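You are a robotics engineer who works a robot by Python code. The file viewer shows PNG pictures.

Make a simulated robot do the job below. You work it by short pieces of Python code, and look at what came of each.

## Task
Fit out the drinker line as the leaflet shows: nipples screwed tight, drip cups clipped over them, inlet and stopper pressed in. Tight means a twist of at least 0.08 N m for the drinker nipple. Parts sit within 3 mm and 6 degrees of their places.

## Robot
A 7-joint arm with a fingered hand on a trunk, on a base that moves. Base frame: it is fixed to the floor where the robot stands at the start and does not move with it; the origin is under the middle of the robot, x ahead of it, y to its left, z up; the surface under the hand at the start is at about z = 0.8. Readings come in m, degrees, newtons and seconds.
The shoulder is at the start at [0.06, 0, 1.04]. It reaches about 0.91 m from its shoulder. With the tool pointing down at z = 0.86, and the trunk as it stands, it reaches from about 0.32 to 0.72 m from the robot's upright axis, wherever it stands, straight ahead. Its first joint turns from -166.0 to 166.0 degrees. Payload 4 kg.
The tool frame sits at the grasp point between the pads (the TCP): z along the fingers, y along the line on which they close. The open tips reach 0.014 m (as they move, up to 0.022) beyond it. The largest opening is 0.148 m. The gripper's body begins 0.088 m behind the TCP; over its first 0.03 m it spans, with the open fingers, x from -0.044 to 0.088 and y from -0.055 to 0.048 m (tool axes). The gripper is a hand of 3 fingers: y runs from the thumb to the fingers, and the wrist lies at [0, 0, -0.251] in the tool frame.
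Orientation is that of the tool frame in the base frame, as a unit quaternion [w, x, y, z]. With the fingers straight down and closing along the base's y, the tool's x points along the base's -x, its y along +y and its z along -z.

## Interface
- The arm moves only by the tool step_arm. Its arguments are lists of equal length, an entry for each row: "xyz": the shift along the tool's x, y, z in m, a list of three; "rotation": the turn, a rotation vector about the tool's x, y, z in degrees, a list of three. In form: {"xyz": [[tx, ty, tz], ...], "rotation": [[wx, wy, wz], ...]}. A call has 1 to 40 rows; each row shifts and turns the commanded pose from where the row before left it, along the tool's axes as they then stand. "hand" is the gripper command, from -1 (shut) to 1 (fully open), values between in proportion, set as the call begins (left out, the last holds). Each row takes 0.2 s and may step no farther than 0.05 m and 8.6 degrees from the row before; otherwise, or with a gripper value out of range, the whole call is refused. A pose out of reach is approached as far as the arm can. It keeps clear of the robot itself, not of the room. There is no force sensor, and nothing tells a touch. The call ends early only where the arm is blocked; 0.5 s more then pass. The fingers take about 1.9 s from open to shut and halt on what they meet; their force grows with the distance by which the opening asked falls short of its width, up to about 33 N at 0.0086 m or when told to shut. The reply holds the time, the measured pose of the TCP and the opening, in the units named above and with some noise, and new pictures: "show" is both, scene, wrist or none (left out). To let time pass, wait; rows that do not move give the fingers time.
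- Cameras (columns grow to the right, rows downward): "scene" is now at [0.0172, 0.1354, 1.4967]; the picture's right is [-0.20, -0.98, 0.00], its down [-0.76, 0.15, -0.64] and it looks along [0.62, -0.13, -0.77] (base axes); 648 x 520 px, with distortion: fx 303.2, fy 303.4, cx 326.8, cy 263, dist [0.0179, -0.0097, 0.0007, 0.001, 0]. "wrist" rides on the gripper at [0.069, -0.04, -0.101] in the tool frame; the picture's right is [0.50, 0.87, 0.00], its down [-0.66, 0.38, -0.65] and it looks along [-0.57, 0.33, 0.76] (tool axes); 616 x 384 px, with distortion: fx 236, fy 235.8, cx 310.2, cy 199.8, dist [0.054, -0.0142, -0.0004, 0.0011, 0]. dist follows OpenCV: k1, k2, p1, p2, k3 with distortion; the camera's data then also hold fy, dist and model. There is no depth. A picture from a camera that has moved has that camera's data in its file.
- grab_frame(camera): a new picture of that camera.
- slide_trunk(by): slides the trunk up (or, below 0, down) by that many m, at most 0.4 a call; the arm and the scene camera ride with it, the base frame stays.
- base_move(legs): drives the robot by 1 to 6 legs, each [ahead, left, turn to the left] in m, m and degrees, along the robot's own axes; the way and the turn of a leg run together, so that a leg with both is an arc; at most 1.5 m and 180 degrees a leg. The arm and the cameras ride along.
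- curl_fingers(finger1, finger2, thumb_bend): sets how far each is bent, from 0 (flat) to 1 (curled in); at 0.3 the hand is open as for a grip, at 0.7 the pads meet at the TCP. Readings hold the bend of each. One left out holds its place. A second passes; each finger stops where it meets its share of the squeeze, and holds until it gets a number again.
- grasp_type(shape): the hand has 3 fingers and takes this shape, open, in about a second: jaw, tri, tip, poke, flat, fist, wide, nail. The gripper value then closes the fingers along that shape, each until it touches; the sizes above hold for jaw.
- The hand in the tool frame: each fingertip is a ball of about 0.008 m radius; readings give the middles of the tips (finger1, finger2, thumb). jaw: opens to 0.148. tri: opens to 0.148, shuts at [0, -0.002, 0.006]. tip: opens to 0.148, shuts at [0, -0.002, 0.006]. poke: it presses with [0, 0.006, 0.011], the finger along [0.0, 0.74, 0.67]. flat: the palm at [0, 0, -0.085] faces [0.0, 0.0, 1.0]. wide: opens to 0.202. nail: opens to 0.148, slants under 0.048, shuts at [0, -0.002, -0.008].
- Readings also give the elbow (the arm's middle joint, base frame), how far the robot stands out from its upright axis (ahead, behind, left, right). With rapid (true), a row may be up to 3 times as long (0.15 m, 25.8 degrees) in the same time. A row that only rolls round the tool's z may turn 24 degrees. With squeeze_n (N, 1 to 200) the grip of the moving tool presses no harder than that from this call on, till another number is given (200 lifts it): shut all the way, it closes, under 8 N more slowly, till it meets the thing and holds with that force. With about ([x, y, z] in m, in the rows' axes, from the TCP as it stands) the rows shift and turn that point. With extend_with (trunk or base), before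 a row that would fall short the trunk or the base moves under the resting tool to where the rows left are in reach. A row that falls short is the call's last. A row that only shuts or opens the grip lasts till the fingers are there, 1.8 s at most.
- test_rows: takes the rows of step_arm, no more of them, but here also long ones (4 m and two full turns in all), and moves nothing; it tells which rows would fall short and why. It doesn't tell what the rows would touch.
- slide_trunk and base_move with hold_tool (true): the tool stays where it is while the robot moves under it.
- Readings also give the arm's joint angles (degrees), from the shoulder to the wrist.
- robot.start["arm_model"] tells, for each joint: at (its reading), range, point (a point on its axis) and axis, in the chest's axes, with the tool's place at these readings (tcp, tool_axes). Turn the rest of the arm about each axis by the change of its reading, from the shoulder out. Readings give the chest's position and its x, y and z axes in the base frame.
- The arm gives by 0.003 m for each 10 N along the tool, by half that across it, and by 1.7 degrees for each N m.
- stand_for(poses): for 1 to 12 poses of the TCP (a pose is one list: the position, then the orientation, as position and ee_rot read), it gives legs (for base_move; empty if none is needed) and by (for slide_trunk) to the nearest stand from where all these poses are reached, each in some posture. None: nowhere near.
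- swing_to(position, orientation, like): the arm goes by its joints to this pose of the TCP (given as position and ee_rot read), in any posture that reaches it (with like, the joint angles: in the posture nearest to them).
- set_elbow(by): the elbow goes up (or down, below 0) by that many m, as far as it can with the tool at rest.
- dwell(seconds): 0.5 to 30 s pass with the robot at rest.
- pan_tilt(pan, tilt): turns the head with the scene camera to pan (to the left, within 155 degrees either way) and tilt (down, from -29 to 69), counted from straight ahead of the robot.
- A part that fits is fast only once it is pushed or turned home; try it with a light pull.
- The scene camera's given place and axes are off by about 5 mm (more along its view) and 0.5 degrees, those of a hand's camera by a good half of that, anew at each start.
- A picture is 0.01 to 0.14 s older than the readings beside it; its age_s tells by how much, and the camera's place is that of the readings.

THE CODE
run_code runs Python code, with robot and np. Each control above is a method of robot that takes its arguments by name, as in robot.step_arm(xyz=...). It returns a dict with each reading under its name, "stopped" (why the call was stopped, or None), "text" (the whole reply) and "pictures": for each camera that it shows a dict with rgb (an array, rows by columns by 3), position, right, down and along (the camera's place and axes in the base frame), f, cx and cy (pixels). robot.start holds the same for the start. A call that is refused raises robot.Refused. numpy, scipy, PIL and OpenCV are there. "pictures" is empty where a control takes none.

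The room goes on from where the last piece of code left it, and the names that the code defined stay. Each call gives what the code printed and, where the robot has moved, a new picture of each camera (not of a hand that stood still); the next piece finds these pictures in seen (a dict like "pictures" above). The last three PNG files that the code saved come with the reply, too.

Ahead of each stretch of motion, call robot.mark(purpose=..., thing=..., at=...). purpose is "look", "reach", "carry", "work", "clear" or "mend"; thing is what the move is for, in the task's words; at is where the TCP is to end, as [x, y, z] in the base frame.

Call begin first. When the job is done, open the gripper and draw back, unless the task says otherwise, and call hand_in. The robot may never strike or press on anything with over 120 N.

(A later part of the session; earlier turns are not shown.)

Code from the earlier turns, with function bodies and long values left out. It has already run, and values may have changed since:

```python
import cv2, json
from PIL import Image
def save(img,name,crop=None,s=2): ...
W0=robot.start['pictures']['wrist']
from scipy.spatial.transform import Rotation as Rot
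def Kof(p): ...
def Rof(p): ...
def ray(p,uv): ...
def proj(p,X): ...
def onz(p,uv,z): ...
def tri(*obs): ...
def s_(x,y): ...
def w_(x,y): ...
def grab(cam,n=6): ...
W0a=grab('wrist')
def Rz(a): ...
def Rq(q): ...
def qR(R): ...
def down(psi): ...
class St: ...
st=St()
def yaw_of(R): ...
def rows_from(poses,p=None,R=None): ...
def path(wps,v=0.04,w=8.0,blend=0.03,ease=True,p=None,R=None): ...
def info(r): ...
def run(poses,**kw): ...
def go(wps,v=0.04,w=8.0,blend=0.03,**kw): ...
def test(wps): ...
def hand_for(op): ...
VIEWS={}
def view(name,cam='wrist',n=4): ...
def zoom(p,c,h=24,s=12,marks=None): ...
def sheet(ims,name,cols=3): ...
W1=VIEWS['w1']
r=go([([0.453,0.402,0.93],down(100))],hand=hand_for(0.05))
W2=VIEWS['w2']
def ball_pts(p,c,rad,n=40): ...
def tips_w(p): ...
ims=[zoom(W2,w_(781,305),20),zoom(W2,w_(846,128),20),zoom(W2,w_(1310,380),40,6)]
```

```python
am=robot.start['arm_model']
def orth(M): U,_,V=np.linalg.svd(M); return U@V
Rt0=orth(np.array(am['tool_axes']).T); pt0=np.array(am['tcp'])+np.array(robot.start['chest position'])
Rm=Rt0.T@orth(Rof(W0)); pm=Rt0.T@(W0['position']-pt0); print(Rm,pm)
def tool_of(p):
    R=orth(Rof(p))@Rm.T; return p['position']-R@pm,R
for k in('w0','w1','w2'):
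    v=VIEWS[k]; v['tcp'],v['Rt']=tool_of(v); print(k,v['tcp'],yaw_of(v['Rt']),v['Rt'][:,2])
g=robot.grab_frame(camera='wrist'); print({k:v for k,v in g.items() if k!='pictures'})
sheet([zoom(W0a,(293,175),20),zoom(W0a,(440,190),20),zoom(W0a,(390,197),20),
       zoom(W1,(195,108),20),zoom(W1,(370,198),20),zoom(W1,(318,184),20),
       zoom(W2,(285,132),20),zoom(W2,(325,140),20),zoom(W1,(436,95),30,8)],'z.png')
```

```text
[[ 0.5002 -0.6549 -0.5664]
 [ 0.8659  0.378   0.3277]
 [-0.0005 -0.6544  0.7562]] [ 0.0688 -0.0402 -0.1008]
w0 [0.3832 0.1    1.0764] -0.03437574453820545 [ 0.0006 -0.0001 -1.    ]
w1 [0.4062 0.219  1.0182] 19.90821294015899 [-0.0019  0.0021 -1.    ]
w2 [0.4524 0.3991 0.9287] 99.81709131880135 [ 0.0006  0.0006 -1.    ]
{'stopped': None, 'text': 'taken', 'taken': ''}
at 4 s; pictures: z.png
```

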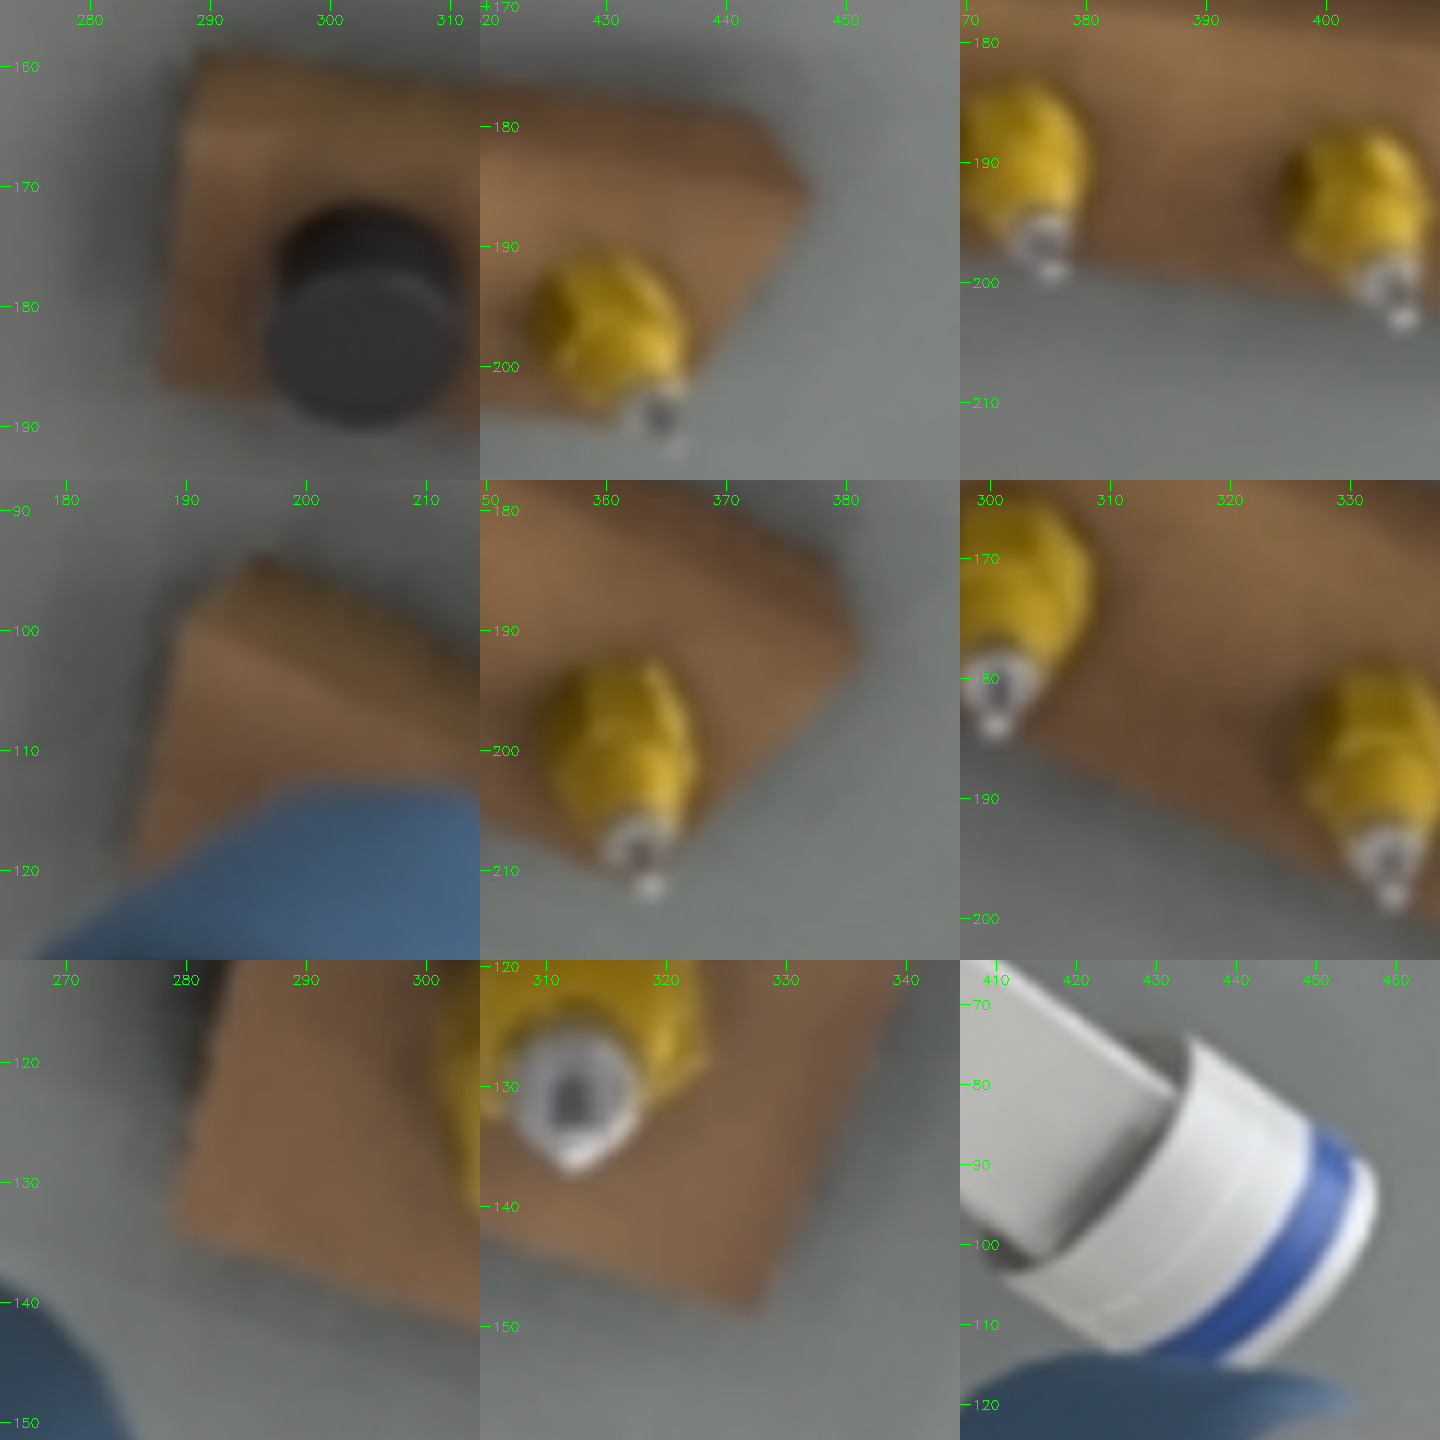

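```python
from scipy.optimize import least_squares
OBS={} # name -> list of (view,uv,sigma)
def ob(name,v,uv,s=0.5): OBS.setdefault(name,{})[v]=(np.array(uv,float),s)
for n,l in {'n1':[(435.7,206.7),(363.7,211.3),(312.4,135.6)],'n2':[(406.3,202.9),(333.5,198.1),(339.3,61.5)],'n3':[(377.1,199.0),(300.5,184.0)],
 'rA':[(447.6,186.0),(381.5,191.5),(327.5,149.5)],'rB':[(287.8,165.5),(189.5,99.5)],'rBb':[(289,158.5),(196,93.5)],'rAb':[(441.5,178),(378.5,184)],
 'h1':[(394.1,98.4),(345.9,37.3)],'inl':[(338.8,196.3),(252.7,165.3)]}.items():
    for v,uv in zip(('w0','w1','w2'),l): ob(n,v,uv,0.9 if n[0]=='r' or (n=='n2' and v=='w2') else 0.4)
for n,uv in {'h1':(456,795),'n1':(108,727),'n2':(194,683),'n3':(279,645),'inl':(378,585)}.items(): ob(n,'s0',s_(*uv),0.7)
ob('h2','s0',s_(711,655),0.5);ob('h3','s0',s_(931,537),0.5);ob('h2','w0',w_(636,199));ob('h3','w0',w_(222,122))
ob('bolt1','s0',s_(619,822));ob('bolt2','s0',s_(841,692));ob('bolt1','w0',w_(820,128));ob('bolt2','w0',w_(487,61))
ob('stop','s0',s_(474,568),0.7);ob('stop','w0',(302.7,183.5))
CAL=np.zeros(12)
def cam(v,cal=None):
    cal=CAL if cal is None else cal
    p=VIEWS[v] if isinstance(v,str) else v
    c=cal[:6] if p['f']<250 else cal[6:]
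    R=orth(Rof(p)); q=dict(p); q['position']=p['position']+R@c[:3]*1e-3; R2=R@Rot.from_rotvec(c[3:],degrees=True).as_matrix()
    q['right'],q['down'],q['along']=R2.T; return q
TOOLOBS=[] # (point in tool frame, axis index, pixel value, sigma)
TOOLOBS+=[(np.array([-0.0283,0.0163,0.006]),0,313.9,0.3),(np.array([0.0106,-0.0061,0.006]),0,315.2,0.4),(np.array([-0.0283,0.0163,0.006]),1,222.6,1.5)]
EXTRA=[]
PT={}
def ba(verbose=True):
    global CAL
    names=[n for n in OBS if len(OBS[n])>=2]
    X0=[tri(*[(cam(v),o[0]) for v,o in OBS[n].items()])[0] for n in names]
    def res(x,rep=False):
        cal=x[:12]; X=dict(zip(names,x[12:].reshape(-1,3))); r=list(cal/np.array([2.5,2.5,3,.3,.3,.3,5,5,8,.5,.5,.5])); C={}
        for n in names:
            ee=[]
            for v,(uv,s) in OBS[n].items():
                if v not in C: C[v]=cam(v,cal)
                e=proj(C[v],X[n])-uv; r+=list(e/s); ee.append(f"{v}:{e[0]:.1f},{e[1]:.1f}")
            if rep: print(n,X[n],' '.join(ee))
        c=cam('w2',cal)
        for P,ax,val,s in TOOLOBS: r.append((proj(c,c['tcp']+c['Rt']@P)[ax]-val)/s)
        for f in EXTRA: r+=list(np.atleast_1d(f(X)))
        return np.array(r)
    s=least_squares(res,np.r_[CAL,np.ravel(X0)],loss='soft_l1',f_scale=2,x_scale=np.r_[np.ones(12),np.ones(3*len(names))*1e-3])
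    CAL=s.x[:12]; PT.update(dict(zip(names,s.x[12:].reshape(-1,3))))
    sd=np.sqrt(np.diag(np.linalg.inv(s.jac.T@s.jac)))
    if verbose: res(s.x,True)
    print('cal',CAL,'\nsd',sd[:12],'cost',s.cost)
    return dict(zip(names,sd[12:].reshape(-1,3)*1000))
EXTRA+=[lambda X:[(X['h1'][2]-X['h2'][2])/3e-4,(X['h3'][2]-X['h2'][2])/3e-4,(X['n1'][2]-X['n2'][2])/3e-4,(X['n3'][2]-X['n2'][2])/3e-4,(X['bolt1'][2]-X['bolt2'][2])/3e-4,(X['rA'][2]-X['rB'][2])/3e-4,(X['rAb'][2]-X['rBb'][2])/3e-4],
 lambda X:(X['h1']+X['h3']-2*X['h2'])[:2]/3e-4]
sd=ba();print(sd)
```

```text
n1 [0.4531 0.3999 0.8587] w0:-0.4,-0.6 w1:0.3,0.0 w2:-0.1,0.0 s0:-0.4,-0.6
n2 [0.473  0.3495 0.8586] w0:0.2,-0.2 w1:0.6,0.5 w2:0.3,-1.8 s0:-0.0,-0.2
n3 [0.4926 0.2976 0.8586] w0:-0.3,-0.0 w1:0.3,0.0 s0:0.1,-0.9
rA [0.4213 0.414  0.824 ] w0:-0.4,-0.5 w1:0.4,0.7 w2:0.1,-0.1
rB [0.5293 0.135  0.824 ] w0:0.0,-0.4 w1:-0.1,0.3
rBb [0.5285 0.1349 0.8027] w0:-0.1,-0.1 w1:0.1,0.1
rAb [0.4213 0.4122 0.8027] w0:0.2,0.4 w1:-0.1,-0.4
h1 [0.3495 0.1958 0.878 ] w0:-0.7,3.7 w1:0.9,-0.1 s0:0.2,0.8
inl [0.518  0.2327 0.8631] w0:0.2,-0.2 w1:-0.2,0.2 s0:0.3,0.8
h2 [0.4113 0.0359 0.8781] s0:0.1,0.4 w0:-1.0,-0.4
h3 [ 0.473  -0.1241  0.8781] s0:-0.5,-0.2 w0:0.2,-0.0
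bolt1 [0.353  0.1063 0.803 ] s0:0.1,0.0 w0:0.0,0.0
bolt2 [ 0.4144 -0.0546  0.803 ] s0:0.1,-0.1 w0:0.1,0.0
stop [0.5414 0.1721 0.8394] s0:-0.1,-0.2 w0:0.0,-0.1
cal [-2.0491 -0.9691 -5.8316 -0.065  -0.0875 -0.0749 -1.2113  3.1636  0.4459 -0.2182 -0.3705  0.576 ] 
sd [0.5276 1.0393 1.7652 0.2131 0.2011 0.1858 3.7678 4.1757 3.2544 0.3105 0.2791 0.2245] cost 35.40233055332723
{'n1': array([0.6011, 0.6288, 1.7534]), 'n2': array([0.668 , 0.813 , 1.7548]), 'n3': array([0.8466, 0.9777, 1.7796]), 'rA': array([0.9618, 1.2212, 2.5534]), 'rB': array([1.8942, 1.6103, 2.5671]), 'rBb': array([4.1473, 1.6622, 7.0735]), 'rAb': array([2.131 , 6.268 , 7.0785]), 'h1': array([0.8081, 1.1205, 3.2334]), 'inl': array([2.4173, 1.8224, 3.9319]), 'h2': array([1.4547, 1.3007, 3.2308]), 'h3': array([2.3666, 2.1945, 3.2468]), 'bolt1': array([1.3975, 1.2433, 4.4595]), 'bolt2': array([2.1012, 1.9255, 4.4662]), 'stop': array([5.0996, 2.5342, 7.391 ])}
at 4 s; pictures: none, as the robot has not moved
```

```python
ob('h1','w0',(394.3,103.4),0.4);ob('h1','w1',(345.9,37.8),0.4)
sd=ba()
def circ(c,rad,n=36,axis=(0,0,1),ph=0):
    z=np.array(axis,float);z/=np.linalg.norm(z);a=np.array([1.,0,0]) if abs(z[2])>.9 else np.cross([0,0,1.],z);a-=z*(a@z);a/=np.linalg.norm(a);b=np.cross(z,a)
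    t=np.linspace(0,2*np.pi,n,endpoint=False)+np.radians(ph); return np.array(c)+rad*(np.outer(np.cos(t),a)+np.outer(np.sin(t),b))
c=cam('w2')
def z2(X,Y,c0,h=20,s=12,ox=0,oy=0): return (int(round(c0[0]))-h+(X-ox+.5)/s-.5,int(round(c0[1]))-h+(Y-oy+.5)/s-.5)
c0=w_(846,128)
for z in(0.836,0.840,0.844):
    H=np.array([onz(c,z2(X,Y,c0,ox=480),z) for X,Y in[(755,450),(888,325),(872,110),(555,150),(590,392)]])
    print(z,(H-PT['n2'])[:,:2]*1000,np.linalg.norm((H-PT['n2'])[:,:2],axis=1)*1000,np.degrees(np.arctan2(*(H-PT['n2'])[:,1::-1].T)))
c0=w_(781,305)
for z in(0.836,0.840,0.844):
    H=np.array([onz(c,z2(X,Y,c0),z) for X,Y in[(386,325),(360,180),(225,145),(112,225),(150,375)]])
    print(z,(H-PT['n1'])[:,:2]*1000,np.linalg.norm((H-PT['n1'])[:,:2],axis=1)*1000,np.degrees(np.arctan2(*(H-PT['n1'])[:,1::-1].T)))
```

```text
n1 [0.4532 0.3999 0.8586] w0:-0.4,-0.5 w1:0.2,0.0 w2:-0.1,0.0 s0:-0.5,-0.5
n2 [0.4731 0.3495 0.8585] w0:0.2,-0.1 w1:0.6,0.5 w2:0.3,-1.8 s0:-0.1,-0.1
n3 [0.4927 0.2976 0.8585] w0:-0.3,0.0 w1:0.3,-0.0 s0:0.1,-0.7
rA [0.4213 0.4141 0.8237] w0:-0.4,-0.4 w1:0.4,0.7 w2:0.1,-0.1
rB [0.5298 0.1349 0.8237] w0:-0.0,-0.4 w1:-0.1,0.2
rBb [0.529  0.1348 0.8024] w0:-0.2,-0.1 w1:0.1,0.1
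rAb [0.4214 0.4122 0.8024] w0:0.2,0.5 w1:-0.1,-0.4
h1 [0.3501 0.1951 0.8824] w0:-0.6,0.2 w1:0.6,-0.0 s0:0.2,0.0
inl [0.5183 0.2327 0.8631] w0:0.1,-0.1 w1:-0.2,0.2 s0:0.3,1.0
h2 [0.4105 0.0366 0.8824] s0:-0.0,0.2 w0:-0.7,0.3
h3 [ 0.471  -0.122   0.8824] s0:-0.5,-0.0 w0:0.1,-0.2
bolt1 [0.3529 0.1057 0.8057] s0:0.3,0.0 w0:0.1,0.1
bolt2 [ 0.4142 -0.0542  0.8057] s0:0.2,0.0 w0:0.1,0.0
stop [0.5416 0.1721 0.8396] s0:-0.0,-0.1 w0:0.0,-0.0
cal [-1.9976 -1.1076 -6.0039 -0.1015 -0.1093 -0.164  -1.1735  1.3093  1.6768 -0.2851 -0.3995  0.4463] 
sd [0.5215 1.0428 1.759  0.214  0.1992 0.1831 3.7513 3.953  3.18   0.3015 0.279  0.2104] cost 16.597331495834887
0.836 [[ -8.7012   5.1033]
 [-10.186   -4.5709]
 [ -1.7901 -11.1727]
 [ 10.9159   1.7556]
 [  1.1867   9.3038]] [10.0874 11.1646 11.3151 11.0562  9.3792] [ 149.6081 -155.8323  -99.1025    9.1367   82.7313]
0.84 [[ -7.8129   4.7205]
 [ -9.2676  -4.7576]
 [ -1.0418 -11.2256]
 [ 11.4066   1.4406]
 [  1.8746   8.8358]] [ 9.1282 10.4174 11.2738 11.4972  9.0325] [ 148.8601 -152.8258  -95.3024    7.1982   78.0219]
0.844 [[ -6.9245   4.3376]
 [ -8.3491  -4.9444]
 [ -0.2936 -11.2785]
 [ 11.8972   1.1256]
 [  2.5625   8.3678]] [ 8.1709  9.7033 11.2823 11.9504  8.7514] [ 147.9366 -149.3659  -91.4912    5.4048   72.9739]
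0.836 [[-10.5319  -3.0536]
 [ -2.0102  -9.7472]
 [  6.8374  -5.543 ]
 [  9.3616   3.9506]
 [  0.2353  10.962 ]] [10.9656  9.9523  8.802  10.161  10.9645] [-163.8314 -101.653   -39.0313   22.8797   88.7701]
0.84 [[ -9.2039  -4.2934]
 [ -0.8549 -10.8514]
 [  7.8134  -6.7324]
 [ 10.2863   2.5687]
 [  1.3451   9.438 ]] [10.156  10.885  10.3138 10.6022  9.5334] [-154.9918  -94.5046  -40.75     14.0211   81.8887]
0.844 [[ -7.8758  -5.5333]
 [  0.3004 -11.9555]
 [  8.7893  -7.9218]
 [ 11.2111   1.1868]
 [  2.4549   7.914 ]] [ 9.6253 11.9593 11.8325 11.2738  8.286 ] [-144.9092  -88.5606  -42.0285    6.043    72.7663]
at 4 s; pictures: none, as the robot has not moved
```

```python
def view(name,cam_='wrist',n=3):
    p=grab(cam_,n)
    if cam_=='wrist':
        p['tcp'],p['Rt']=tool_of(p); p['tips']=np.array(st.last['fingertips']); p['cmd']=(st.p.copy(),st.R.copy())
        e=Rot.from_matrix(p['Rt']@st.R.T).as_rotvec(degrees=True)
        print(name,'tcp',p['tcp'],'d',np.round((p['tcp']-st.p)*1000,2),'yaw %.2f'%yaw_of(p['Rt']),'er',np.round(e,2))
    VIEWS[name]=p; return p
def sync(v): st.p=VIEWS[v]['tcp'].copy(); st.R=VIEWS[v]['Rt'].copy()
sync('w2')
r=go([([0.4532,0.3999,0.872],down(81.2))],v=0.03,hand=hand_for(0.038))
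```

```text
t=5.8 p=[0.4558 0.4003 0.8717] d=[ 2.6  0.4 -0.3] yaw=81.1 er=[-0.32  0.02 -0.12] op=0.039 j=[-32.6, 47.1, 21.9, 74.4, -18.2, 62.1, -114.5] stop=None
at 6 s; pictures: scene, wrist
```

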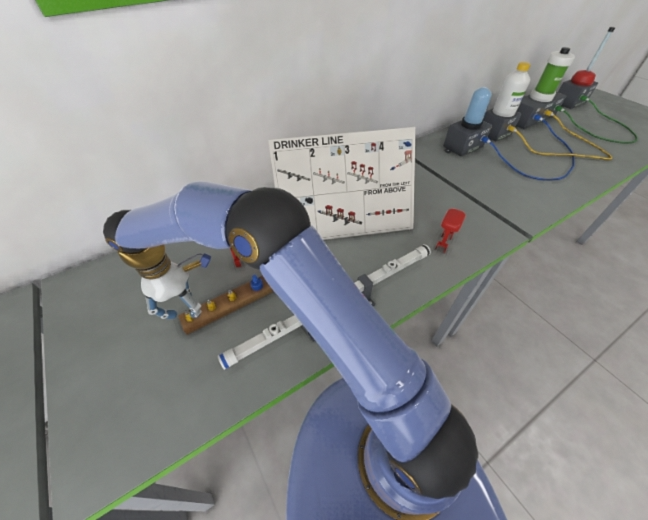

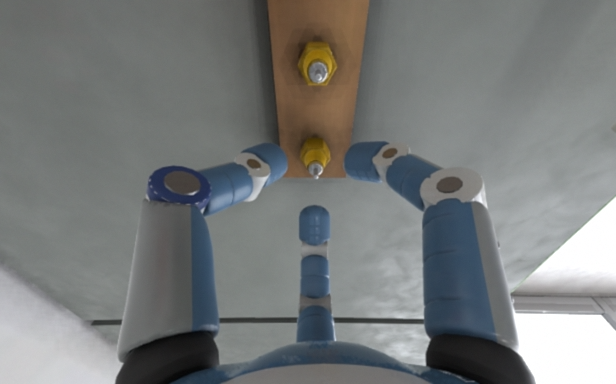

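```python
view('w3');c=cam('w3')
n=PT['n1']
M=np.vstack([n,circ([n[0],n[1],0.8385],0.0103,6,ph=21.2),circ([n[0],n[1],0.8237],0.0103,6,ph=21.2)])
sheet([zoom(c,proj(c,n+[0,0,-0.018]),30,12,proj(c,M)),zoom(c,(314,180),90,4,np.vstack([ball_pts(c,t,0.008) for t in tips_w(c)]))],'z.png',2)
print(proj(c,M))
```

```text
w3 tcp [0.4532 0.3996 0.8725] d [ 0.01 -0.34  0.52] yaw 81.21 er [-0.33 -0.04  0.01]
[[314.1828 177.5434]
 [298.6785 160.3612]
 [306.3865 171.3943]
 [321.0258 171.4167]
 [329.0459 160.4018]
 [321.9079 148.52  ]
 [306.1393 148.5021]
 [299.4565 149.625 ]
 [306.6572 160.3375]
 [320.3803 160.3563]
 [327.8628 149.6587]
 [321.1637 138.1725]
 [306.4466 138.1579]]
at 6 s; pictures: z.png
```

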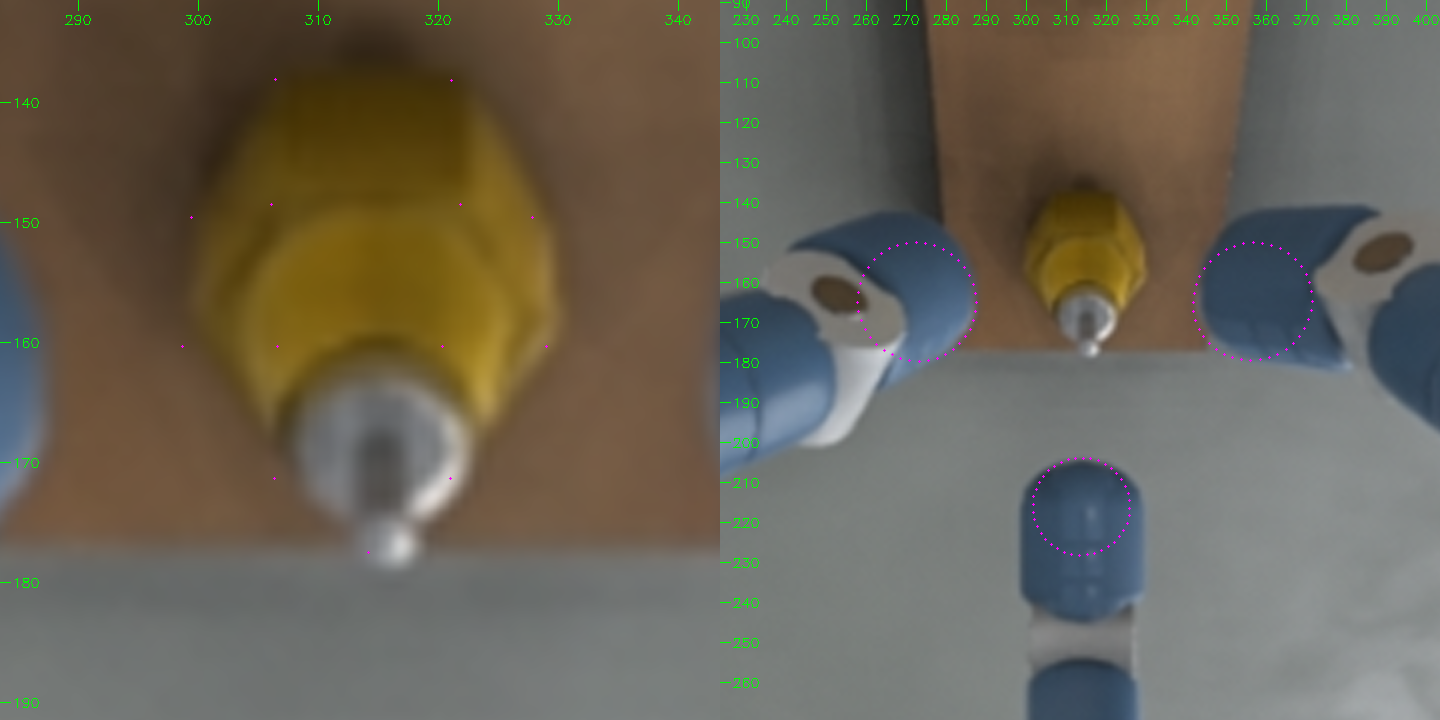

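```python
ob('n1','w3',(315.8,176.6),0.3)
c=cam('w3');c2=cam('w2')
sheet([zoom(c,(317,65),30,10,proj(c,PT['n2'])),zoom(c,(345,170),30,10,proj(c,PT['rA']))],'z.png',2)
sd=ba()
```

```text
n1 [0.4522 0.4002 0.8575] w0:-0.4,-0.7 w1:0.5,-0.2 w2:0.4,-0.1 s0:-0.5,-0.4 w3:-0.2,0.1
n2 [0.4723 0.3501 0.8574] w0:0.1,-0.1 w1:0.7,0.5 w2:0.3,-2.0 s0:-0.1,-0.1
n3 [0.4921 0.2982 0.8574] w0:-0.3,0.1 w1:0.4,-0.1 s0:0.1,-0.7
rA [0.4205 0.4144 0.8228] w0:-0.6,-0.5 w1:0.5,0.7 w2:0.1,-0.0
rB [0.529  0.1358 0.8228] w0:-0.0,-0.3 w1:-0.0,0.2
rBb [0.5281 0.1357 0.8013] w0:-0.2,0.0 w1:0.2,-0.0
rAb [0.4204 0.4128 0.8013] w0:0.1,0.5 w1:0.0,-0.4
h1 [0.35   0.196  0.8808] w0:-0.7,0.2 w1:0.7,-0.0 s0:0.1,0.0
inl [0.5178 0.2335 0.8617] w0:0.1,-0.0 w1:-0.1,0.1 s0:0.3,1.0
h2 [0.4106 0.0375 0.8808] s0:-0.1,0.2 w0:-0.5,0.3
h3 [ 0.4711 -0.1209  0.8809] s0:-0.5,-0.0 w0:0.1,-0.2
bolt1 [0.3523 0.1065 0.8052] s0:0.3,0.0 w0:0.1,0.1
bolt2 [ 0.4135 -0.053   0.8052] s0:0.2,0.0 w0:0.1,0.0
stop [0.5406 0.1729 0.8384] s0:0.0,0.0 w0:-0.0,0.0
cal [-2.5197 -0.1298 -4.2879  0.1921  0.1079 -0.0789 -1.8716  1.675   3.2401 -0.3511 -0.416   0.3889] 
sd [0.3934 0.9337 1.5059 0.1473 0.1489 0.1735 3.7749 4.0011 2.9712 0.304  0.2775 0.2068] cost 19.27787292386673
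at 6 s; pictures: z.png
```

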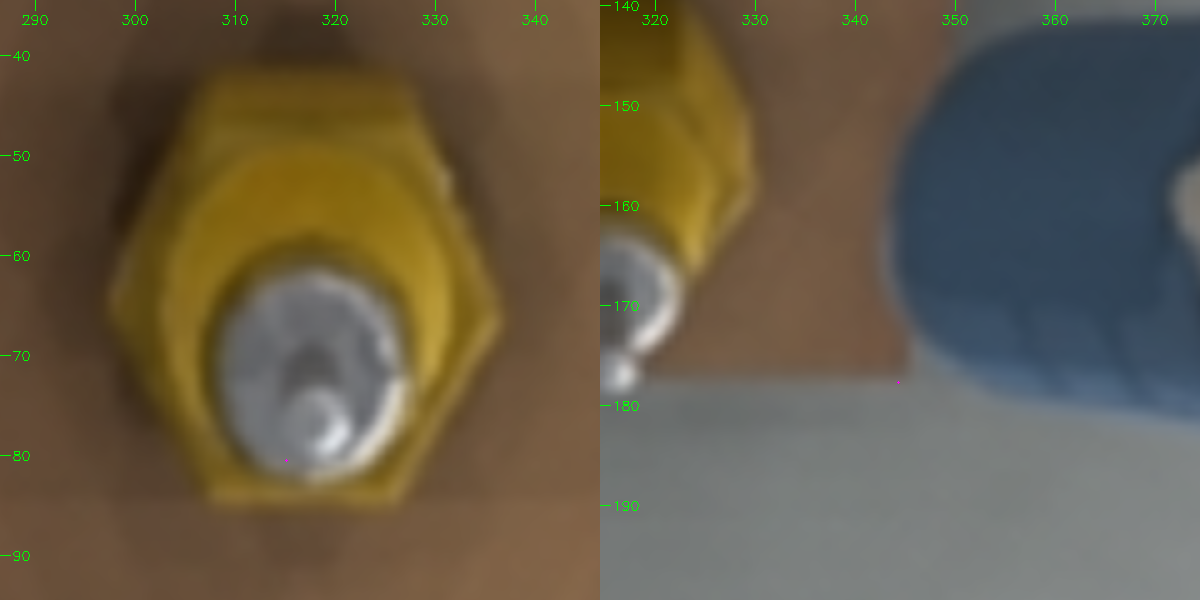

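```python
ob('n2','w3',(318.0,76.8),0.4);ob('n2','w2',(339.8,59.5),1.2);ob('rA','w3',(345.8,177.3),0.4)
ob('x2','w3',(317.1,66.0),0.4);ob('x2','w2',z2(729,243,w_(846,128),ox=480),0.6)
EXTRA.append(lambda X:(X['x2']-X['n2'])[:2]/2e-4)
sd=ba()
c=cam('w3')
for nm,L in(('n2',[(297.3,65.5),(336.8,66.3),(307.5,85),(326.8,85),(307,47.5),(327.5,47.5)]),('n1',[(299.3,158),(330.3,158.3),(307,148.2),(322.5,148.2)])):
  for z in(0.831,0.834,0.837):
    H=np.array([onz(c,u,z) for u in L]);print(nm,z,np.linalg.norm((H-PT[nm])[:,:2],axis=1)*1000,np.degrees(np.arctan2(*(H-PT[nm])[:,1::-1].T))%60)
for z in(0.820,0.823):
    H=np.array([onz(c,u,z) for u in[(307,137.5),(322,137.5)]]);print(z,np.linalg.norm((H-PT['n1'])[:,:2],axis=1)*1000)
```

```text
n1 [0.4521 0.4002 0.858 ] w0:-0.3,-0.5 w1:0.5,0.0 w2:0.3,-0.4 s0:-0.6,-0.5 w3:-0.2,0.2
n2 [0.4719 0.3494 0.858 ] w0:0.1,-0.2 w1:0.6,0.2 w2:1.4,-1.6 s0:0.2,-0.1 w3:-0.0,-0.0
n3 [0.4918 0.2983 0.858 ] w0:-0.2,0.1 w1:0.3,-0.1 s0:0.1,-0.8
rA [0.4201 0.4141 0.8234] w0:-0.4,-0.5 w1:0.6,0.6 w2:0.5,-0.1 w3:-0.1,0.0
rB [0.5288 0.1367 0.8234] w0:0.2,-0.2 w1:-0.1,0.1
rBb [0.5288 0.1367 0.8003] w0:-0.2,0.0 w1:0.1,0.0
rAb [0.4207 0.414  0.8003] w0:0.1,0.4 w1:0.0,-0.4
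h1 [0.3506 0.1966 0.8801] w0:-0.7,0.2 w1:0.6,-0.0 s0:0.0,0.1
inl [0.5182 0.2343 0.8611] w0:0.1,-0.0 w1:-0.2,0.1 s0:0.2,1.0
h2 [0.4113 0.0382 0.8801] s0:-0.1,0.2 w0:-0.5,0.3
h3 [ 0.472  -0.1202  0.8802] s0:-0.5,-0.1 w0:0.0,-0.2
bolt1 [0.3529 0.107  0.8048] s0:0.3,0.0 w0:0.1,0.1
bolt2 [ 0.4143 -0.0522  0.8048] s0:0.2,0.0 w0:0.1,0.0
stop [0.5406 0.1734 0.8386] s0:-0.0,-0.0 w0:0.0,-0.0
x2 [0.4719 0.3493 0.8366] w3:-0.2,-0.1 w2:-0.0,0.7
cal [-2.763   0.0681 -3.2072  0.187   0.2026 -0.1054 -2.4245  1.8861  4.8229 -0.3375 -0.4343  0.3741] 
sd [0.3275 0.8641 1.3259 0.1158 0.1219 0.1633 3.8106 4.0067 2.8703 0.3039 0.2804 0.2047] cost 17.652024329575728
n2 0.831 [10.4084 11.0094 11.5679 12.0821  8.7454  8.9568] [26.3472 14.52   26.1432 21.1692 26.9576 13.7495]
n2 0.834 [10.2404 10.6486 10.8525 11.3002  9.079   9.1832] [23.1303 17.5136 24.476  22.2505 25.2783 16.3187]
n2 0.837 [10.1058 10.3189 10.1476 10.5228  9.4198  9.4272] [19.817  20.7077 22.5753 23.4921 23.7192 18.7596]
n1 0.831 [11.2151 11.3223  7.1864  6.9787] [35.9811  5.459  40.0722  3.9941]
n1 0.834 [10.7605 10.6701  8.3072  8.032 ] [27.0981 14.1384 31.6068 13.3199]
n1 0.837 [10.583  10.2904  9.565   9.247 ] [17.6798 23.6959 25.2567 20.3447]
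0.82 [9.0506 8.8566]
0.823 [10.2181  9.9748]
at 6 s; pictures: none, as the robot has not moved
```

```python
sync('w3')
r=go([([0.4521,0.4002,0.8395],down(81.2))],v=0.02)
view('w4')
r=run([(st.p,st.R)],hand=-1,squeeze_n=20)
print(r['fingertips'],r['bend'])
```

```text
t=6.9 p=[0.4535 0.4016 0.8391] d=[ 1.4  1.4 -0.4] yaw=81.2 er=[ 0.16 -0.01  0.04] op=0.039 j=[-32.7, 49.3, 21.5, 76.4, -19.0, 57.6, -113.8] stop=None
w4 tcp [0.4527 0.4021 0.8395] d [ 0.62  1.91 -0.05] yaw 81.27 er [ 0.23 -0.21  0.07]
t=8.8 p=[0.4535 0.4016 0.8391] d=[ 1.4  1.4 -0.4] yaw=81.2 er=[ 0.16 -0.01  0.04] op=0.0163 j=[-32.6, 49.3, 21.5, 76.4, -19.0, 57.6, -113.8] stop=None
[[0.0124, 0.0072, 0.0053], [-0.0129, 0.0076, 0.0047], [-0.0003, -0.0145, 0.0046]] [0.68, 0.68, 0.66]
at 9 s; pictures: scene, wrist
```

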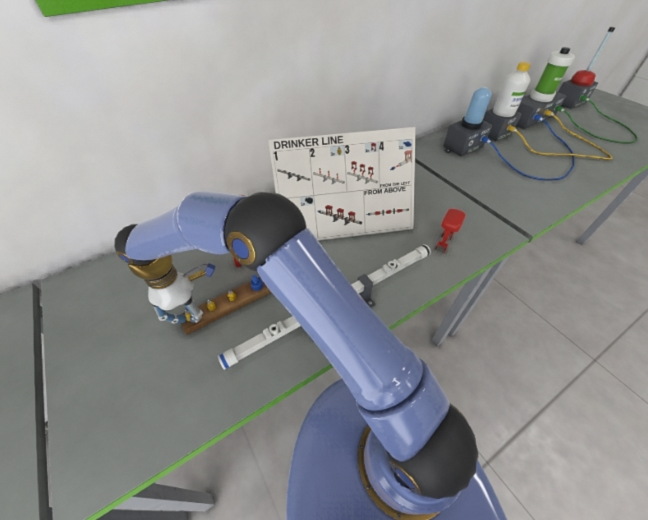

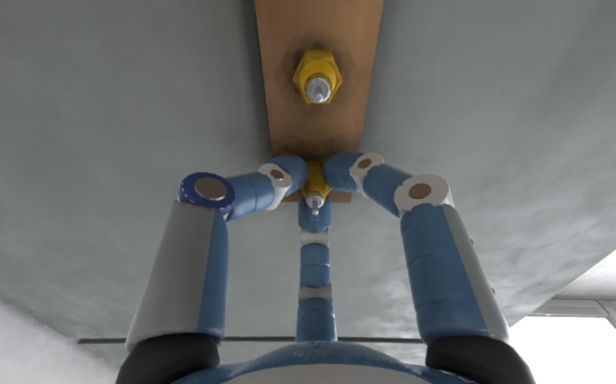

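```python
view('w5')
ims=[]
for v in('w4','w5'):
    c=cam(v); ims.append(zoom(c,(314,190),50,7,proj(c,np.vstack([PT['n1'],circ([*PT['n1'][:2],0.837],0.010,6,ph=21.2)]))))
sheet(ims,'z.png',2)
```

```text
w5 tcp [0.4527 0.4021 0.8395] d [ 0.62  1.91 -0.05] yaw 81.27 er [ 0.23 -0.21  0.07]
at 9 s; pictures: z.png
```

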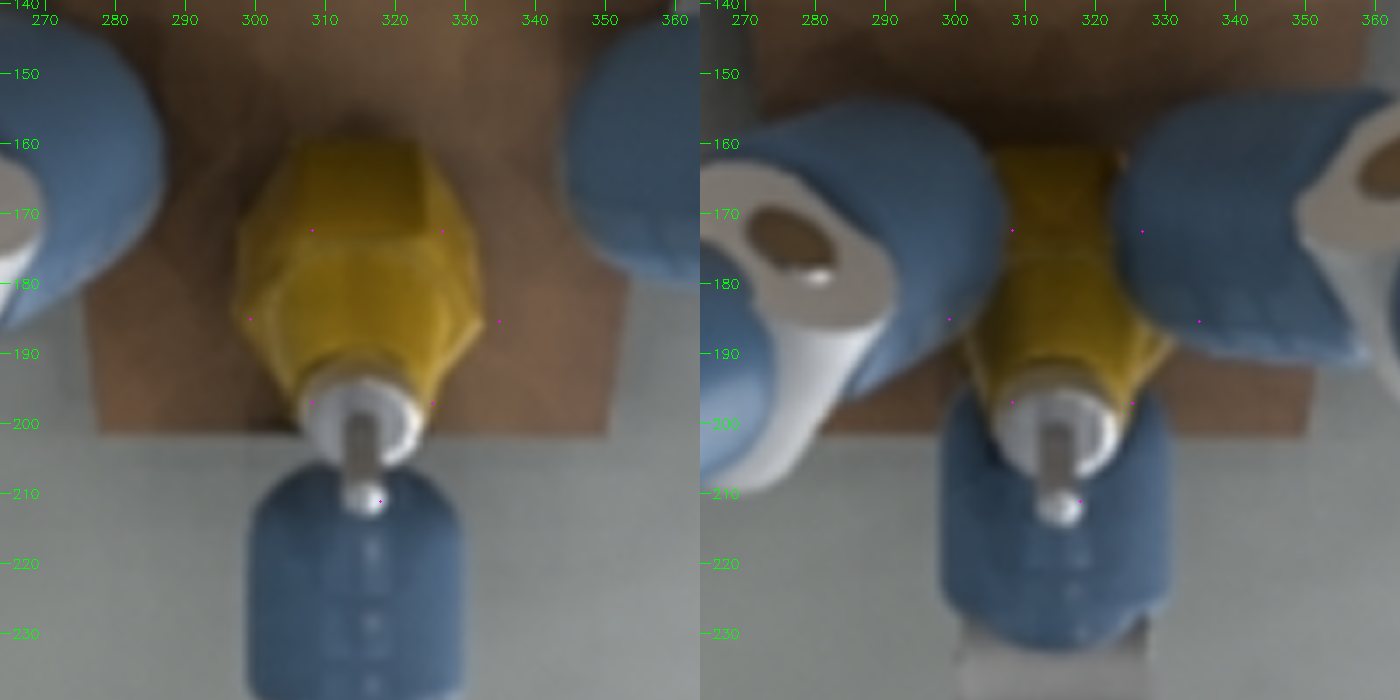

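```python
robot.mark(purpose='carry',thing='drinker nipple',at=[0.3506,0.1966,0.905])
p=st.p.copy()
P=[(p+[0,0,0.006],st.R),(p+[0,0,0.016],st.R),(p+[0,0,0.032],st.R)]
P+=path([(p+[-0.005,-0.01,0.10],down(86)),([0.3506,0.1966,0.945],down(114))],p=P[-1][0],R=st.R)
r=run(P)
print(r['text'])
```

```text
t=11.7 p=[0.3526 0.1967 0.9458] d=[2.  0.1 0.8] yaw=114.1 er=[0.38 0.16 0.08] op=0.0163 j=[-3.7, 8.2, 32.2, 121.9, -5.1, 51.3, -165.1] stop=None
clock: 11.7
position: [0.3526, 0.1967, 0.9458]
ee_rot: [-0.002, 0.839, -0.544, -0.003]
opening: 0.0163
shape: jaw
bend: [0.68, 0.68, 0.66]
fingertips: [[0.0124, 0.0072, 0.0053], [-0.0129, 0.0076, 0.0047], [-0.0003, -0.0145, 0.0046]]
joint angles: [-3.7, 8.2, 32.2, 121.9, -5.1, 51.3, -165.1]
elbow: [0.1382, 0.023, 1.371]
joints allow a turn about the tool's z of: [340.0, -10.0]
trunk travel left (down, up): [-0.475, 0.115]
robot x, y, heading: [0.0016, -0.0029, -0.1]
stands out: [0.442, 0.285, 0.324, 0.261]
chest position: [0.0001, -0.0004, 1.0402]
chest axes: [[1.0, 0.0, 0.0], [0.0, 1.0, -0.0001], [0.0, 0.0001, 1.0]]
head pan, tilt: [-11.5, 50.5]
at 12 s; pictures: scene, wrist
```

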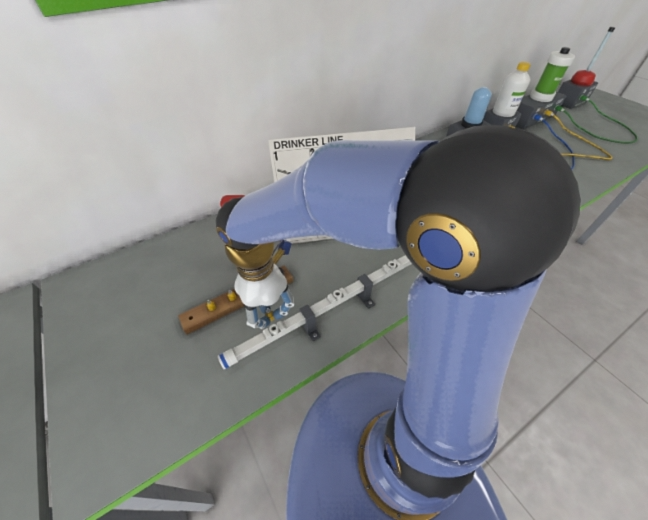

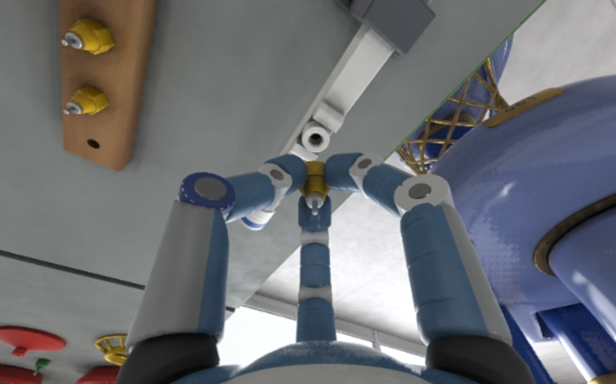

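```python
view('w6');c=cam('w6')
h=PT['h1']
M=np.vstack([h,circ(h,0.0125),circ(h,0.005,18)])
ax=np.array([c['tcp']+c['Rt']@[0,0,z] for z in(-0.019,0.0025,0.0165,0.028,0.064)])
sheet([zoom(c,(314,165),55,8,proj(c,np.vstack([M,ax]))),zoom(c,proj(c,h),22,20,proj(c,M))],'z.png',2)
print(proj(c,h),proj(c,ax))
```

```text
w6 tcp [0.3506 0.1973 0.9441] d [ 0.03  0.72 -0.93] yaw 114.00 er [ 0.39  0.17 -0.  ]
[314.5759 136.9586] [[315.5123 213.909 ]
 [314.7886 187.427 ]
 [314.4103 173.3873]
 [314.1407 163.2951]
 [313.4706 137.9103]]
at 12 s; pictures: z.png
```

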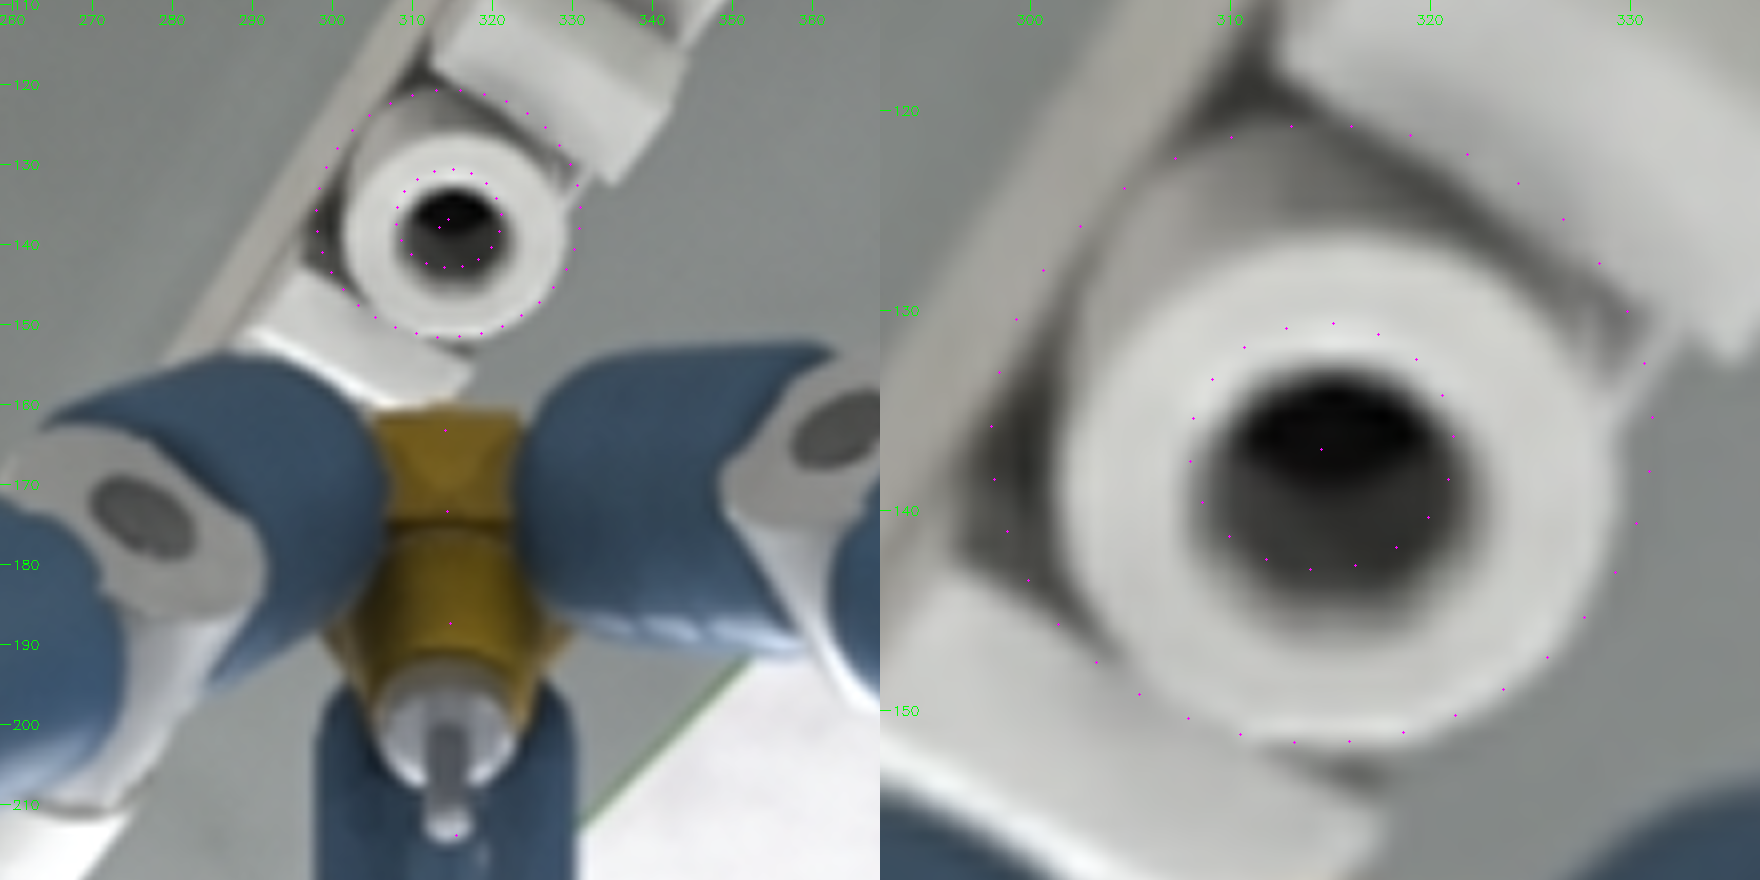

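```python
ob('h1','w6',(315.3,139.2),0.3)
ob('n1','w4',(315.6,210.8),0.4);ob('rA','w4',(350.3,201.7),0.5)
c=cam('w6');c4=cam('w4')
sheet([zoom(c,proj(c,PT[k]),20,12,proj(c,PT[k])) for k in('n2','n3','rA')]+[zoom(c4,proj(c4,PT['n2']),20,12,proj(c4,PT['n2'])),zoom(c,(255,215),20),zoom(seen['scene'],(266,320),20)],'z.png',3)
```

```text
at 12 s; pictures: z.png
```

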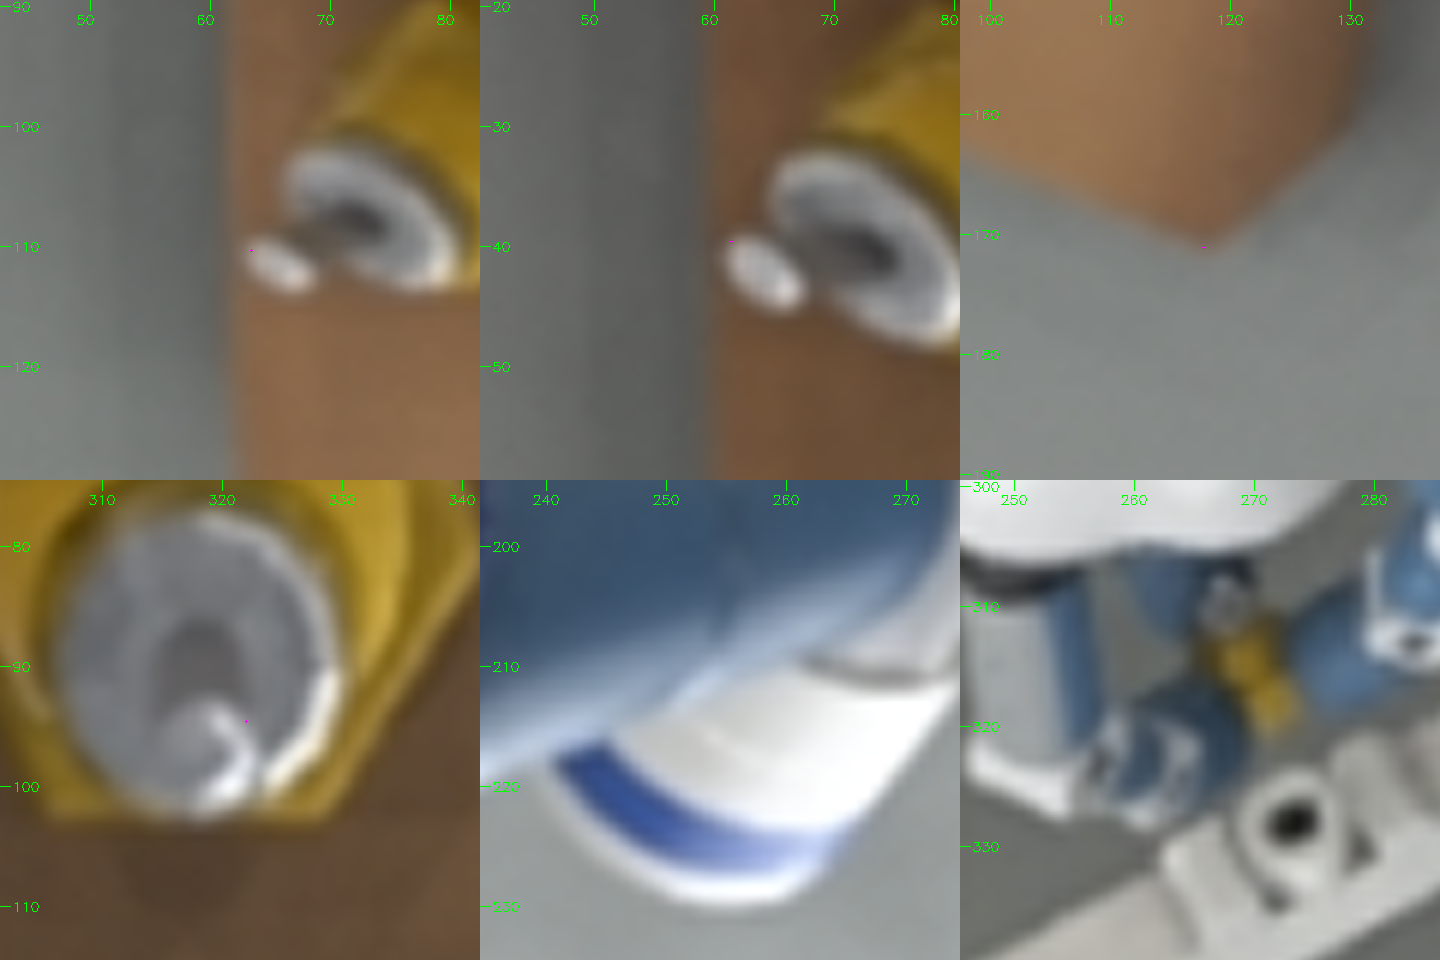

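```python
ob('n2','w4',(318.6,97.0),0.4);ob('n2','w6',(66.0,111.7),0.4);ob('n3','w6',(64.3,42.2),0.4);ob('rA','w6',(118.7,172.0),0.6)
VO={}
def cam(v,cal=None,vo=None):
    cal=CAL if cal is None else cal
    p=VIEWS[v] if isinstance(v,str) else v
    c=cal[:6] if p['f']<250 else cal[6:]
    R=orth(Rof(p)); q=dict(p); pos=p['position']+R@c[:3]*1e-3; R2=R@Rot.from_rotvec(c[3:],degrees=True).as_matrix()
    if vo is None and isinstance(v,str): vo=VO.get(v)
    if vo is not None and 'tcp' in p:
        D=Rot.from_rotvec(vo[3:],degrees=True).as_matrix(); q['tcp']=p['tcp']+vo[:3]*1e-3; q['Rt']=D@p['Rt']
        pos=q['tcp']+D@(pos-p['tcp']); R2=D@R2
    q['position']=pos; q['right'],q['down'],q['along']=R2.T; return q
def fproj(p,X):
    c=(X-p['position'])@Rof(p); x=c[...,0]/c[...,2]; y=c[...,1]/c[...,2]; k1,k2,p1,p2,k3=p['dist']; r2=x*x+y*y; g=1+r2*(k1+r2*(k2+r2*k3))
    return np.stack([p['f']*(x*g+2*p1*x*y+p2*(r2+2*x*x))+p['cx'],p['fy']*(y*g+p1*(r2+2*y*y)+2*p2*x*y)+p['cy']],-1)
def ba(verbose=True,sp=0.6,sr=0.15,show=None):
    global CAL
    names=[n for n in OBS if len(OBS[n])>=2]
    vs=sorted({v for n in names for v in OBS[n] if v[0]=='w'})
    X0=[PT[n] if n in PT else tri(*[(cam(v),o[0]) for v,o in OBS[n].items()])[0] for n in names]
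    nv=6*len(vs)
    def res(x,rep=False):
        cal=x[:12]; vo=dict(zip(vs,x[12:12+nv].reshape(-1,6))); X=dict(zip(names,x[12+nv:].reshape(-1,3))); r=list(cal/np.array([2.5,2.5,3,.3,.3,.3,5,5,8,.5,.5,.5])); C={}
        r+=list((x[12:12+nv].reshape(-1,6)/np.array([sp]*3+[sr]*3)).ravel())
        for n in names:
            ee=[]
            for v,(uv,s) in OBS[n].items():
                if v not in C: C[v]=cam(v,cal,vo.get(v))
                e=fproj(C[v],X[n])-uv; r+=list(e/s)
                if rep: ee.append(f"{v}:{e[0]:.1f},{e[1]:.1f}")
            if rep and (show is None or n in show): print(n,X[n],' '.join(ee))
        c=cam('w2',cal)
        for P,ax,val,s in TOOLOBS: r.append((fproj(c,c['tcp']+c['Rt']@P)[ax]-val)/s)
        for f in EXTRA: r+=list(np.atleast_1d(f(X)))
        return np.array(r)
    s=least_squares(res,np.r_[CAL,np.ravel([VO.get(v,np.zeros(6)) for v in vs]),np.ravel(X0)],loss='soft_l1',f_scale=2,x_scale=np.r_[np.ones(12+nv),np.ones(3*len(names))*1e-3],max_nfev=25)
    CAL=s.x[:12]; PT.update(dict(zip(names,s.x[12+nv:].reshape(-1,3)))); VO.update(dict(zip(vs,s.x[12:12+nv].reshape(-1,6))))
    sd=np.sqrt(np.diag(np.linalg.inv(s.jac.T@s.jac)))
    if verbose: res(s.x,True)
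    print('cal',CAL,'\nsd',sd[:12],'cost',s.cost)
    return dict(zip(names,sd[12+nv:].reshape(-1,3)*1000))
sd=ba()
for v in VO: print(v,VO[v],cam(v)['tcp'])
print(sd['h1'])
c=cam('w6')
for z in (0.878,0.880,0.882): print(z,(onz(c,(315.3,139.2),z)-c['tcp'])*1000)
for uv,zt in(((314.3,212.2),-0.0185),((314.3,199.7),-0.0085)):
    o,d=ray(c,uv);o=c['Rt'].T@(o-c['tcp']);d=c['Rt'].T@d; print((o+d*(zt-o[2])/d[2])*1000)
```

```text
n1 [0.4526 0.4005 0.8575] w0:-0.1,-0.4 w1:0.1,-0.1 w2:-0.0,-0.1 s0:-0.6,-0.5 w3:-0.0,0.0 w4:-0.0,0.1
n2 [0.4725 0.3492 0.8574] w0:0.1,-0.1 w1:0.1,0.0 w2:0.9,-1.2 s0:0.2,-0.2 w3:0.0,0.2 w4:0.0,-0.2 w6:-0.1,-0.0
n3 [0.4922 0.2981 0.8574] w0:-0.1,0.2 w1:0.1,-0.2 s0:0.1,-0.8 w6:0.0,0.0
rA [0.4208 0.4144 0.8229] w0:-0.2,-0.2 w1:0.1,0.6 w2:0.2,-0.2 w3:-0.2,-0.2 w4:0.2,0.4 w6:0.3,-0.2
rB [0.5288 0.1356 0.8229] w0:0.3,-0.3 w1:-0.2,0.2
rBb [0.5295 0.1355 0.7985] w0:-0.2,-0.2 w1:0.1,0.1
rAb [0.4212 0.4152 0.7985] w0:0.4,0.5 w1:-0.3,-0.5
h1 [0.3497 0.1961 0.8806] w0:-0.1,0.1 w1:0.3,0.0 s0:-0.1,0.1 w6:0.1,-0.0
inl [0.5193 0.2343 0.8592] w0:0.2,-0.1 w1:-0.3,0.1 s0:0.1,1.2
h2 [0.4105 0.0371 0.8806] s0:-0.1,0.2 w0:-0.4,0.3
h3 [ 0.4714 -0.122   0.8807] s0:-0.5,-0.1 w0:0.0,-0.2
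bolt1 [0.3524 0.106  0.8043] s0:0.3,0.0 w0:0.1,0.1
bolt2 [ 0.4138 -0.0541  0.8043] s0:0.2,0.0 w0:0.1,0.1
stop [0.5415 0.1725 0.8374] s0:0.0,0.0 w0:-0.0,0.0
x2 [0.4724 0.3491 0.8354] w3:-0.0,-0.1 w2:-0.4,0.8
cal [-2.3457 -0.2311 -4.7795  0.1582  0.0192 -0.0455 -2.1389  1.6976  1.9041 -0.3378 -0.3567  0.4012] 
sd [0.3805 0.9627 1.3197 0.1687 0.1378 0.1505 3.758  3.9841 3.033  0.304  0.2774 0.2251] cost 15.479904473969498
w0 [ 0.1439 -0.0843 -0.1939 -0.058   0.0129  0.0338] [0.3833 0.0999 1.0762]
w1 [-0.4184  0.3541  0.1864  0.0208  0.038  -0.0068] [0.4058 0.2194 1.0184]
w2 [ 0.0104  0.1951 -0.153   0.0359  0.0045  0.0046] [0.4524 0.3993 0.9285]
w3 [ 0.4667  0.5416 -0.0935 -0.0211 -0.054  -0.0134] [0.4537 0.4001 0.8724]
w4 [-0.2699 -0.6255  0.4797  0.0569  0.0444 -0.0108] [0.4525 0.4015 0.8399]
w6 [ 0.0759 -0.4471 -0.1713 -0.0763 -0.0089 -0.0061] [0.3507 0.1969 0.9439]
[0.5126 0.6022 1.7754]
0.878 [ -2.0801   0.0423 -65.9026]
0.88 [ -1.2425  -0.5138 -63.9026]
0.882 [ -0.4049  -1.0698 -61.9026]
[  0.5203  -0.9279 -18.5   ]
[ 0.3206 -0.6528 -8.5   ]
at 12 s; pictures: none, as the robot has not moved
```

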